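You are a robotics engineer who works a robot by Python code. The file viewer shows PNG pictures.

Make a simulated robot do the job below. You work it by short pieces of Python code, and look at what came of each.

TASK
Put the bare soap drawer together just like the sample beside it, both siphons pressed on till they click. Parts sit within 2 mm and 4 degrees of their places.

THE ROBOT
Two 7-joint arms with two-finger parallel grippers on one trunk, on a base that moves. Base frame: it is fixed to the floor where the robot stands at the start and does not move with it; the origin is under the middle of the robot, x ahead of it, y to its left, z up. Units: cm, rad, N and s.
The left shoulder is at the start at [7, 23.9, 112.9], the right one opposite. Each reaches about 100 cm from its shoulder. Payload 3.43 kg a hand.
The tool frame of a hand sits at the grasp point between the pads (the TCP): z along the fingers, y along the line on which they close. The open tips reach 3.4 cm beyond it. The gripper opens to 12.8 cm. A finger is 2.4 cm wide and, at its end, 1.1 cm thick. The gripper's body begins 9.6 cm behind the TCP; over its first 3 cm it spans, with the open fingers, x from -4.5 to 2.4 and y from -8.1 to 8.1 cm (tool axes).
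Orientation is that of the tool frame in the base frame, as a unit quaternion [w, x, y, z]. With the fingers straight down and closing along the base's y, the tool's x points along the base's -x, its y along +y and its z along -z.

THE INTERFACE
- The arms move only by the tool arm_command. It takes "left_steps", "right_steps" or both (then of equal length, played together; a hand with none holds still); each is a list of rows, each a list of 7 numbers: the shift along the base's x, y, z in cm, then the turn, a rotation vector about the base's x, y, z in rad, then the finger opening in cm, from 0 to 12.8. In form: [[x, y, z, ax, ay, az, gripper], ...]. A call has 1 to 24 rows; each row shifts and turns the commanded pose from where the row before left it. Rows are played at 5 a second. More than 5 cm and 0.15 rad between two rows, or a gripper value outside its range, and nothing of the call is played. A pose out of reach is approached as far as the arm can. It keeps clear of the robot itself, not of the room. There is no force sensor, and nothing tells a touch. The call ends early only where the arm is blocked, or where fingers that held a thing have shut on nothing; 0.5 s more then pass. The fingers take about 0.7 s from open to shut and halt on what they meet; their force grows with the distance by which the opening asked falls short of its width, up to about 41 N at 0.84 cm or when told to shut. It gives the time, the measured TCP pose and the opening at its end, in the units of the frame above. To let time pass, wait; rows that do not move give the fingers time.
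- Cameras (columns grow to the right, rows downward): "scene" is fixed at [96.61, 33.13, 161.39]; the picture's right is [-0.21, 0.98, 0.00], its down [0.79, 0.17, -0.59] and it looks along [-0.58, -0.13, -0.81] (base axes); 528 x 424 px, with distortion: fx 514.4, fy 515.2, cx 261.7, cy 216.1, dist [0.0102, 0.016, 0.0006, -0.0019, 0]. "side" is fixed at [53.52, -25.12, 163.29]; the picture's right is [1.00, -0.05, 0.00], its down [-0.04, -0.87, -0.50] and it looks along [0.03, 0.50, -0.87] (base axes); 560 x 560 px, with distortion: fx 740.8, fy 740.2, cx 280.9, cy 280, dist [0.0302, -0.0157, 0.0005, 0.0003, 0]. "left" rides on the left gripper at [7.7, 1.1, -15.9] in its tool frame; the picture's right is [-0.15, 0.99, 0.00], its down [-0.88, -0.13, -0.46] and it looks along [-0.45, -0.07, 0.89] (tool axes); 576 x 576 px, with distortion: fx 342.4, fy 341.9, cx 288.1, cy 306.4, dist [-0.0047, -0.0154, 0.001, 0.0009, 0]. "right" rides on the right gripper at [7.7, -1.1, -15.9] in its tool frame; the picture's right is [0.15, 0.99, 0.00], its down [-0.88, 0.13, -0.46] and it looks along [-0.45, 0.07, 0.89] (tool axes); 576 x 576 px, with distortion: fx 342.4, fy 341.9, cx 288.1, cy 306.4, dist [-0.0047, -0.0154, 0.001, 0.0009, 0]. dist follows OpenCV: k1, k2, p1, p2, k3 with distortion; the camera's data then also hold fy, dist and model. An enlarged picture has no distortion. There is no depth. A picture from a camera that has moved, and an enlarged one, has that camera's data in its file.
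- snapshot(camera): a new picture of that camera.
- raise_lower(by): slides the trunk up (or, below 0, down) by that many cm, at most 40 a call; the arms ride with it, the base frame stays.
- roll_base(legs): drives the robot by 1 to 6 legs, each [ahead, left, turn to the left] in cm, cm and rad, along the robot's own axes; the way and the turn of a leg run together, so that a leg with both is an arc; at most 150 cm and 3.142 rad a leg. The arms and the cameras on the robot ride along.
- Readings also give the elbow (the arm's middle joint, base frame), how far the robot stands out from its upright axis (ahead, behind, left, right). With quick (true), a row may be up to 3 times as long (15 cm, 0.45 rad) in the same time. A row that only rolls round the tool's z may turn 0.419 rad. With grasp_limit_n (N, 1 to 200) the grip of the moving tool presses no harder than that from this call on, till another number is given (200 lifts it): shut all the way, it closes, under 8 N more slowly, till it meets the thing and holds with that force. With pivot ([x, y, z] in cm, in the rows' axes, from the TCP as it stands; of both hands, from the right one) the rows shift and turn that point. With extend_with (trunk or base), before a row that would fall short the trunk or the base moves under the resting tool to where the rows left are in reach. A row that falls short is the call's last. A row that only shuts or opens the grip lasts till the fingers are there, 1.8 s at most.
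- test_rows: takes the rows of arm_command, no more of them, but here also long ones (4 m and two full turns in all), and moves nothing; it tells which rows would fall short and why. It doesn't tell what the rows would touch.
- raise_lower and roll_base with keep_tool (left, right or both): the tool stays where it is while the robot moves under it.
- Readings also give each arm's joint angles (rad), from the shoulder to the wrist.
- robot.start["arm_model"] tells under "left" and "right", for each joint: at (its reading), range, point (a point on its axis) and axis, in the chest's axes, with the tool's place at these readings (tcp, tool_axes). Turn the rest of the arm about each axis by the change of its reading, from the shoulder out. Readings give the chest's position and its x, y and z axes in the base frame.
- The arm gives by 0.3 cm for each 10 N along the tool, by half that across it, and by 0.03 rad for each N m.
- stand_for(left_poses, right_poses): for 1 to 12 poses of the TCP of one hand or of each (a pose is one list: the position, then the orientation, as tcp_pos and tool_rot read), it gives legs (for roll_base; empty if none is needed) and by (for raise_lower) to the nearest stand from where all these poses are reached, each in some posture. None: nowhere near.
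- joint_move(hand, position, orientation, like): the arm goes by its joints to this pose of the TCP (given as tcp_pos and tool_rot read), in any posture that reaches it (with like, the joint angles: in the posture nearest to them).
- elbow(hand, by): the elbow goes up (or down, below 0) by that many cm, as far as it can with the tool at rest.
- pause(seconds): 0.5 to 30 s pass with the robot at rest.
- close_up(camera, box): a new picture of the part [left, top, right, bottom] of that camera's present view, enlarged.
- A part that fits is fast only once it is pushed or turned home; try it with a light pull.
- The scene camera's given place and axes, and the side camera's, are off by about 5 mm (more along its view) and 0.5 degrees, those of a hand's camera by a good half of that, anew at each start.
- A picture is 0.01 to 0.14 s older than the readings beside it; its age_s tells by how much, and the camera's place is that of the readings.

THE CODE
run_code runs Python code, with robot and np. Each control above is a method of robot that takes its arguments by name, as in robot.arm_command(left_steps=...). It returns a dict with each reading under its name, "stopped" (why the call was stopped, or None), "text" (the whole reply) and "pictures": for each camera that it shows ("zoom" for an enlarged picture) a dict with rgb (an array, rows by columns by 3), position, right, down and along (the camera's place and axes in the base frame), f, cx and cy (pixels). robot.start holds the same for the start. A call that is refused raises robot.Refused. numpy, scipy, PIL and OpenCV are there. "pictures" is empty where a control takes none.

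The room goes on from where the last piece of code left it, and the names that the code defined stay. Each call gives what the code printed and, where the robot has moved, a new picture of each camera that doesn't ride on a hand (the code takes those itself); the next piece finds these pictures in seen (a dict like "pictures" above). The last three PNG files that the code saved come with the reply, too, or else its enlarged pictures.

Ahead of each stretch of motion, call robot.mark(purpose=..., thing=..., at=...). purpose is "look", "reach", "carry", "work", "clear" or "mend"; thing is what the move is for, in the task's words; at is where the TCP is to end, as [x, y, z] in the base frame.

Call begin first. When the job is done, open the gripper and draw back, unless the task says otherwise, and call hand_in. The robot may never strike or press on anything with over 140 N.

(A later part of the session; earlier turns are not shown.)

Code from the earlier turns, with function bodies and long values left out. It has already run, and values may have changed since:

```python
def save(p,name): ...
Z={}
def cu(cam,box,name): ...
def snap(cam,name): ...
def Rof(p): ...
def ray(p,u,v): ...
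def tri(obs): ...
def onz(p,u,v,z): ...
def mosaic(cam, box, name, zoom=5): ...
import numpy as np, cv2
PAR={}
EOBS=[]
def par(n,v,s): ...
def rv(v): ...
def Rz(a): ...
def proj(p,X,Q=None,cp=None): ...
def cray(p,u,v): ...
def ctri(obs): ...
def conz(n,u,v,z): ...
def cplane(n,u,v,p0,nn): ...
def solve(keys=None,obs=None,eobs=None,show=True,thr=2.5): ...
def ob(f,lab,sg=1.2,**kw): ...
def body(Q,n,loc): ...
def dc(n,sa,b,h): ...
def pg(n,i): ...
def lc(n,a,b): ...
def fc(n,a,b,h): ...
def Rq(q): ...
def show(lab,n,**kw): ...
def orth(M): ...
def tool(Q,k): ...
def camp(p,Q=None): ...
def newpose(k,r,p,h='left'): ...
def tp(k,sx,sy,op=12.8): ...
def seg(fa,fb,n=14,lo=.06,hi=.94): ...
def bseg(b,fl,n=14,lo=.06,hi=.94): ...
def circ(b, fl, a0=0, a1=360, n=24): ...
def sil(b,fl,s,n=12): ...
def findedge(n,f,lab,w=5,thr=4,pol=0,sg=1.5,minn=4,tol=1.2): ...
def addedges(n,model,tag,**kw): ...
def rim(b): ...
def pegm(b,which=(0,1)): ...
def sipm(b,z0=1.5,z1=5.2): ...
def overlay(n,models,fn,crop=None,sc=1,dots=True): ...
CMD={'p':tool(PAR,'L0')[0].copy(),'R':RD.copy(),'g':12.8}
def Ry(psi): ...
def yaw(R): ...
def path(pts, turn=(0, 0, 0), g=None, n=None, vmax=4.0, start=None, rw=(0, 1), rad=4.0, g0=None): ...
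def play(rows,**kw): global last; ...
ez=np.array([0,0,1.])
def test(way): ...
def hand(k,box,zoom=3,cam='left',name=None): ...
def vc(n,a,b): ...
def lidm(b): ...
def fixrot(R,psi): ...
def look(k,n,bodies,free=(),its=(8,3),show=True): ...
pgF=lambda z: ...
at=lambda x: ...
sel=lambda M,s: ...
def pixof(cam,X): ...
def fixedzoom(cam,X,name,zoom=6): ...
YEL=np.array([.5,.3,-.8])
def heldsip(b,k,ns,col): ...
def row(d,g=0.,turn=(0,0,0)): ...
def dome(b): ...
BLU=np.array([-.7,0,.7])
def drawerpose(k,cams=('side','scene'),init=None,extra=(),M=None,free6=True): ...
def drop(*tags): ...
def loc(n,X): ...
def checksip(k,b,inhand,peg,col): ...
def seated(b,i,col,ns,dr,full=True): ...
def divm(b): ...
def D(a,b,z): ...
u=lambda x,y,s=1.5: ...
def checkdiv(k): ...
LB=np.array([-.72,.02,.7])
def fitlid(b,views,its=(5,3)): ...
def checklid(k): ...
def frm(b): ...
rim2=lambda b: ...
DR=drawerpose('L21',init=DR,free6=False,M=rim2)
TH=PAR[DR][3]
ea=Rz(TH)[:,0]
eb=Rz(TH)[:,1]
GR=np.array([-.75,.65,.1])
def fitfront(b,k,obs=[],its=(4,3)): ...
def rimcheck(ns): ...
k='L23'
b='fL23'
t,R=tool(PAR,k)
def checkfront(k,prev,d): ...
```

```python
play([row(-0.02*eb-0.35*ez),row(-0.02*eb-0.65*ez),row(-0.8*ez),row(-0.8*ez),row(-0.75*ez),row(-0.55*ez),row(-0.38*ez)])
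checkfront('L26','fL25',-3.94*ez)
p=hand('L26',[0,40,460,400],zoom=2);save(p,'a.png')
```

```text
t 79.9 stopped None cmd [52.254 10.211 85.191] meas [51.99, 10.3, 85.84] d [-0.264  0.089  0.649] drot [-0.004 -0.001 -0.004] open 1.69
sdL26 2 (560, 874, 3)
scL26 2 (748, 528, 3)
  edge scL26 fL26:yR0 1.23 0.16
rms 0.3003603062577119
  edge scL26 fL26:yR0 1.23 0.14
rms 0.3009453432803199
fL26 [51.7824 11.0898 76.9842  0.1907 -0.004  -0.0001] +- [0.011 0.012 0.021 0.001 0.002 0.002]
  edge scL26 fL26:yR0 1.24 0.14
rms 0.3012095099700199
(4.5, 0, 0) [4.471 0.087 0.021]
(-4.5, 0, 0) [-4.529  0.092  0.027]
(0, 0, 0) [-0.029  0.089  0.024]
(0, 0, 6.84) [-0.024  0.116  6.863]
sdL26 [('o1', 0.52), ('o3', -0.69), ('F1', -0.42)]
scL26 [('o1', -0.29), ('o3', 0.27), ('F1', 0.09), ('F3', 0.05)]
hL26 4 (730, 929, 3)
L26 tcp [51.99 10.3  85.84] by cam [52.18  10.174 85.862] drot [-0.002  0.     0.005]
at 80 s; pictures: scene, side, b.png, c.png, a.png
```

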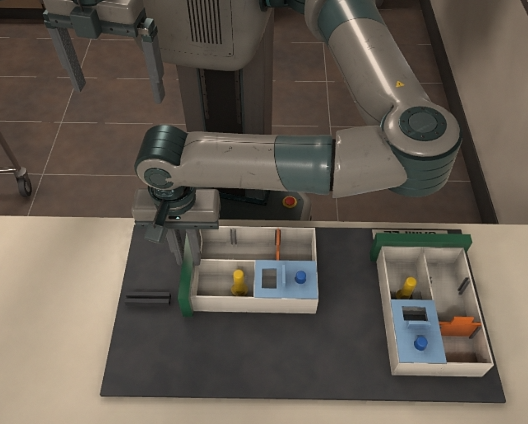

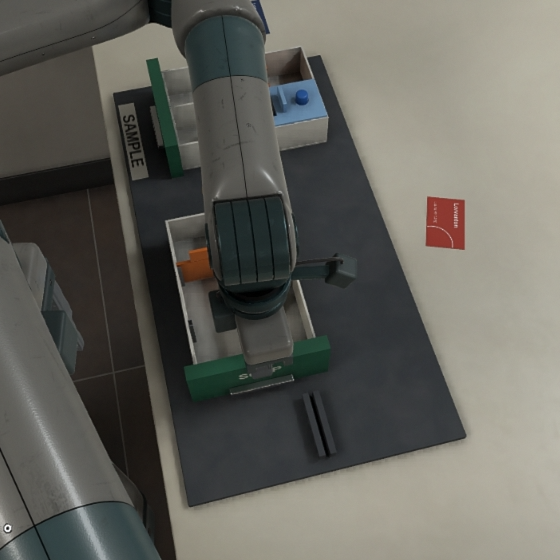

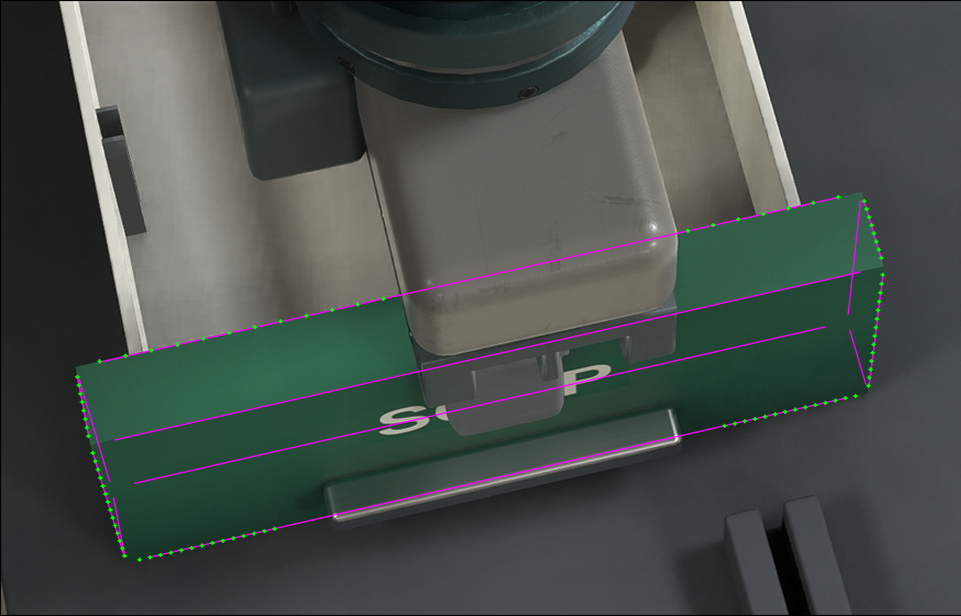

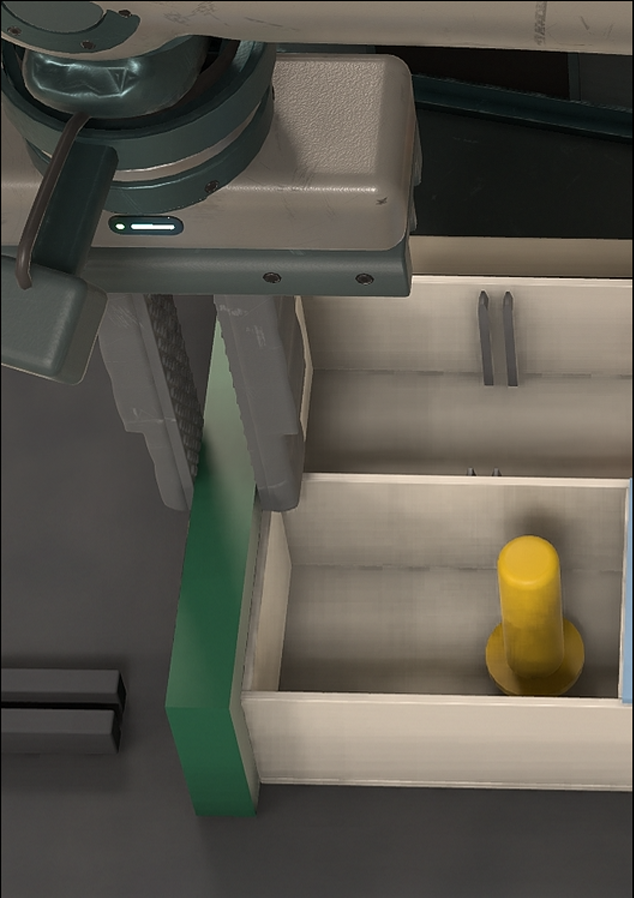

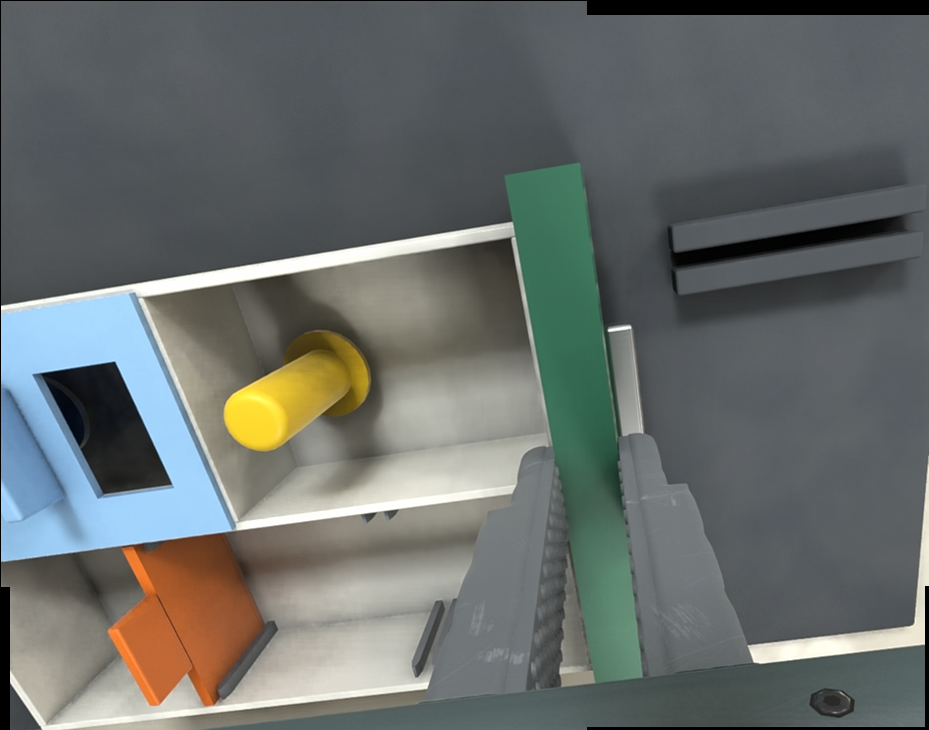

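```python
end=np.array([54.5,41.0,103.0])
robot.mark(purpose='clear',thing='green drawer front',at=at(end))
play([row(0.35*ez),row((0,0,0),g=4.5)])
rows=path([CMD['p']+7*ez,end],vmax=4,rad=4.5,g=12.8)
for r_ in rows[:4]: r_[6]=4.5
play(rows)
rim3=lambda b: sel(rim(b),'o1 o2 o3 L2 F1 F3')
DR=drawerpose('E',init=DR,free6=False,M=lambda b:sel(rim(b),'o1 o3 L2 F1 F3')+[('o2',bseg(b,lambda Q:((-.5,Q['dd'][1],Q['dd'][2]),(-7.3,Q['dd'][1],Q['dd'][2]))),-1)]);TH=PAR[DR][3]
drop('my','mb','ml','myh','mlh')
seated('my',1,YEL,['sideE','sceneE'],DR);seated('mb',2,BLU,['sideE','sceneE'],DR,full=False)
par('ml',[*D(3.66,16.41,4.83),TH,0,0],[.5,.5,.5,.03,.03,.03]);fitlid('ml',[('sideE','e1 e2 e3'),('sceneE','e0 e2 e3')]);print('my lid',loc(DR,PAR['ml'][:3]),PAR['ml'][3]-TH)
checkfront('E','fL26',np.zeros(3));print(PAR['fE'][3]-TH)
save(Z['sideE'],'b.png');save(Z['sceneE'],'c.png')
p=mosaic('side',[100,30,380,480],'all',zoom=2.5);save(p,'a.png')
```

```text
t 80.6 stopped None cmd [52.254 10.211 85.541] meas [51.98, 10.35, 85.8] d [-0.274  0.139  0.259] drot [-0.006  0.001 -0.002] open 4.5
t 83.7 stopped None cmd [ 54.5  41.  103. ] meas [54.46, 40.87, 103.29] d [-0.04 -0.13  0.29] drot [-0.004 -0.001 -0.002] open 12.78
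sideE 4 (1016, 902, 3)
sceneE 4 (587, 744, 3)
rms 0.17760691376346688
rms 0.18231785437230513
dE [51.7938 11.134  76.9606  0.1903 -0.      0.    ] +- [0.007 0.008 0.    0.001 0.    0.   ]
rms 0.18256371879037187
rms 0.3482378475626951
rms 0.3464924963224093
my [3.666 8.135 1.268]
rms 0.42268597174840494
rms 0.42840580415322194
mb [ 3.666 18.95   1.247]
rms 0.1361409304290005
ml [52.3037 27.8925 81.7762  0.1907  0.0074  0.0019] +- [0.007 0.009 0.025 0.002 0.005 0.007]
rms 0.13338266521864062
my lid [ 3.671 16.36   4.816] 0.0004284511057946472
sdE 2 (560, 874, 3)
scE 2 (748, 528, 3)
  edge scE fE:yR0 1.3 0.13
rms 0.29447067366567553
  edge scE fE:yR0 1.32 0.12
rms 0.29833445735516256
fE [51.7786 11.1029 76.9891  0.1906 -0.0036 -0.0001] +- [0.011 0.011 0.017 0.001 0.002 0.002]
  edge scE fE:yR0 1.32 0.12
rms 0.29843307662715957
(4.5, 0, 0) [ 4.479 -0.026  0.026]
(-4.5, 0, 0) [-4.521 -0.029  0.031]
(0, 0, 0) [-0.021 -0.028  0.029]
(0, 0, 6.84) [-0.017 -0.003  6.868]
sdE [('o1', 0.28), ('o3', -0.47), ('F1', -0.65), ('F3', -0.17)]
scE [('o0', 1.25), ('o1', -0.29), ('o3', 0.37), ('F1', -0.0), ('F3', 0.08)]
0.0002642748792772154
all 6 (1124, 700, 3)
at 84 s; pictures: scene, side, b.png, c.png, a.png
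```

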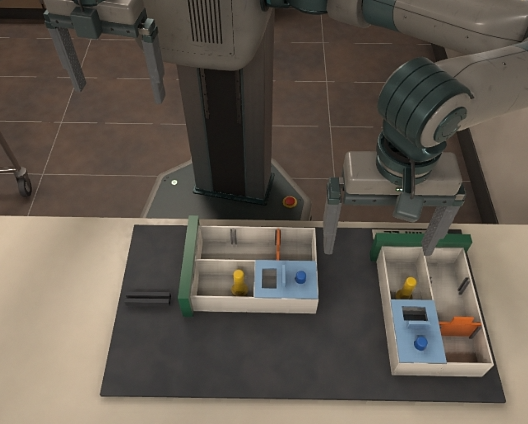

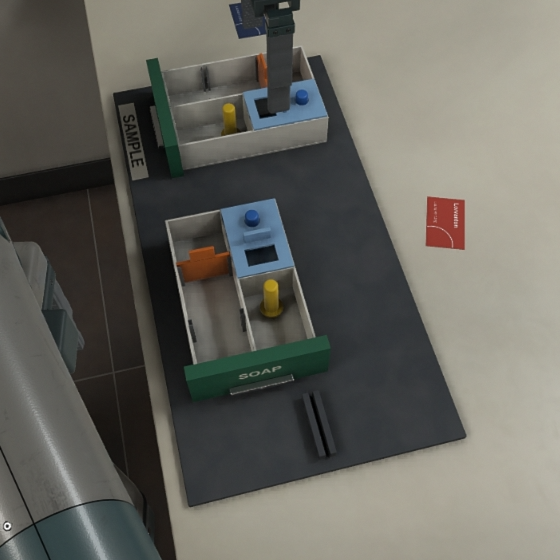

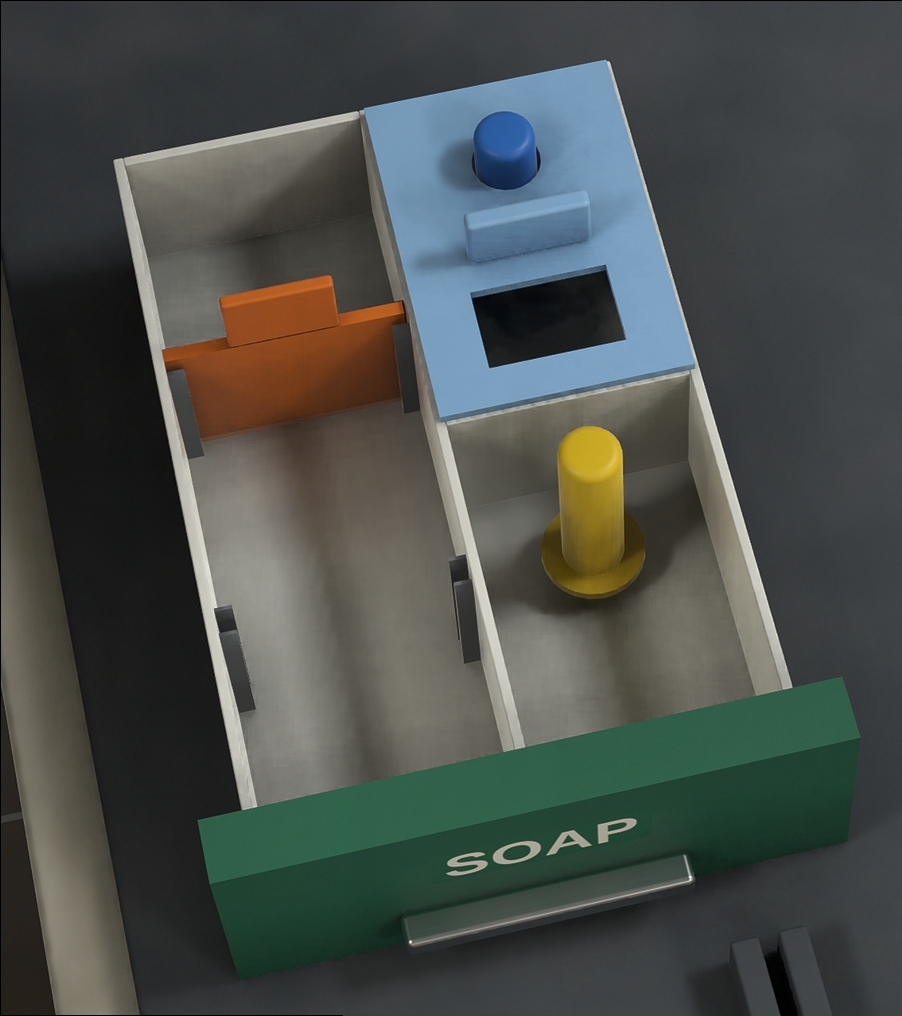

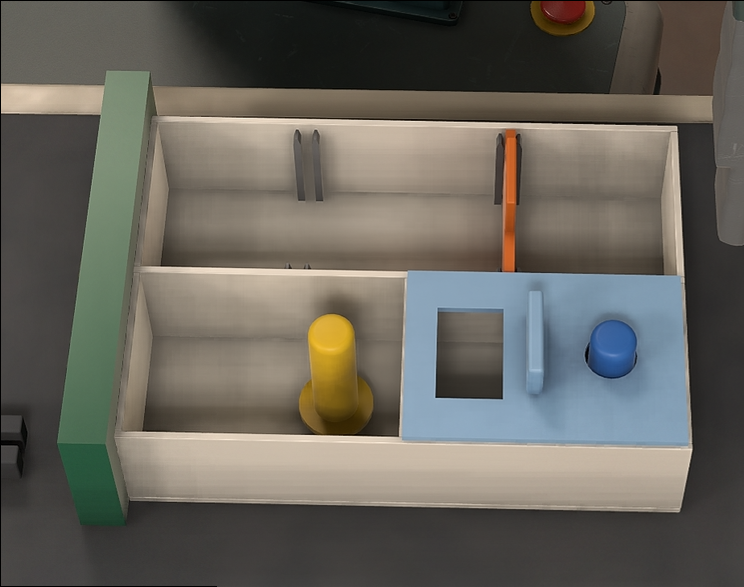

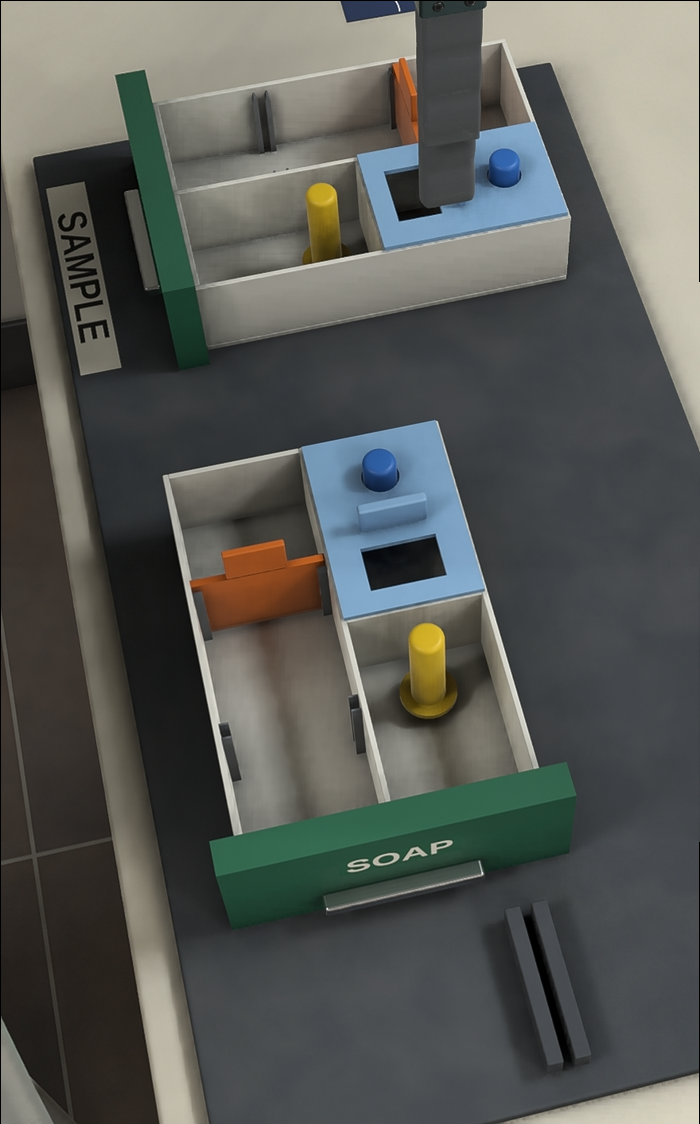

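```python
show('divider top left rear',DR,sideE=(163,350),sceneE=(516,129))
print(loc(DR,conz('sideE',402,302,PAR['mat'][0]+5.28)))
print('drawer shift',D(0,11,0)-body(PAR,'dr',[0,11,0]),TH-PAR['dr'][2])
```

```text
divider top left rear [-7.166 15.242  5.247] [41.874 24.746 82.207] [0.04, 0.04]
[-0.227 15.14   5.28 ]
drawer shift [ 0.014  0.295 -0.   ] -0.005919573725745031
at 84 s; pictures: none, as the robot has not moved
```

Request:
hand_in()

```text
Handed in.
```

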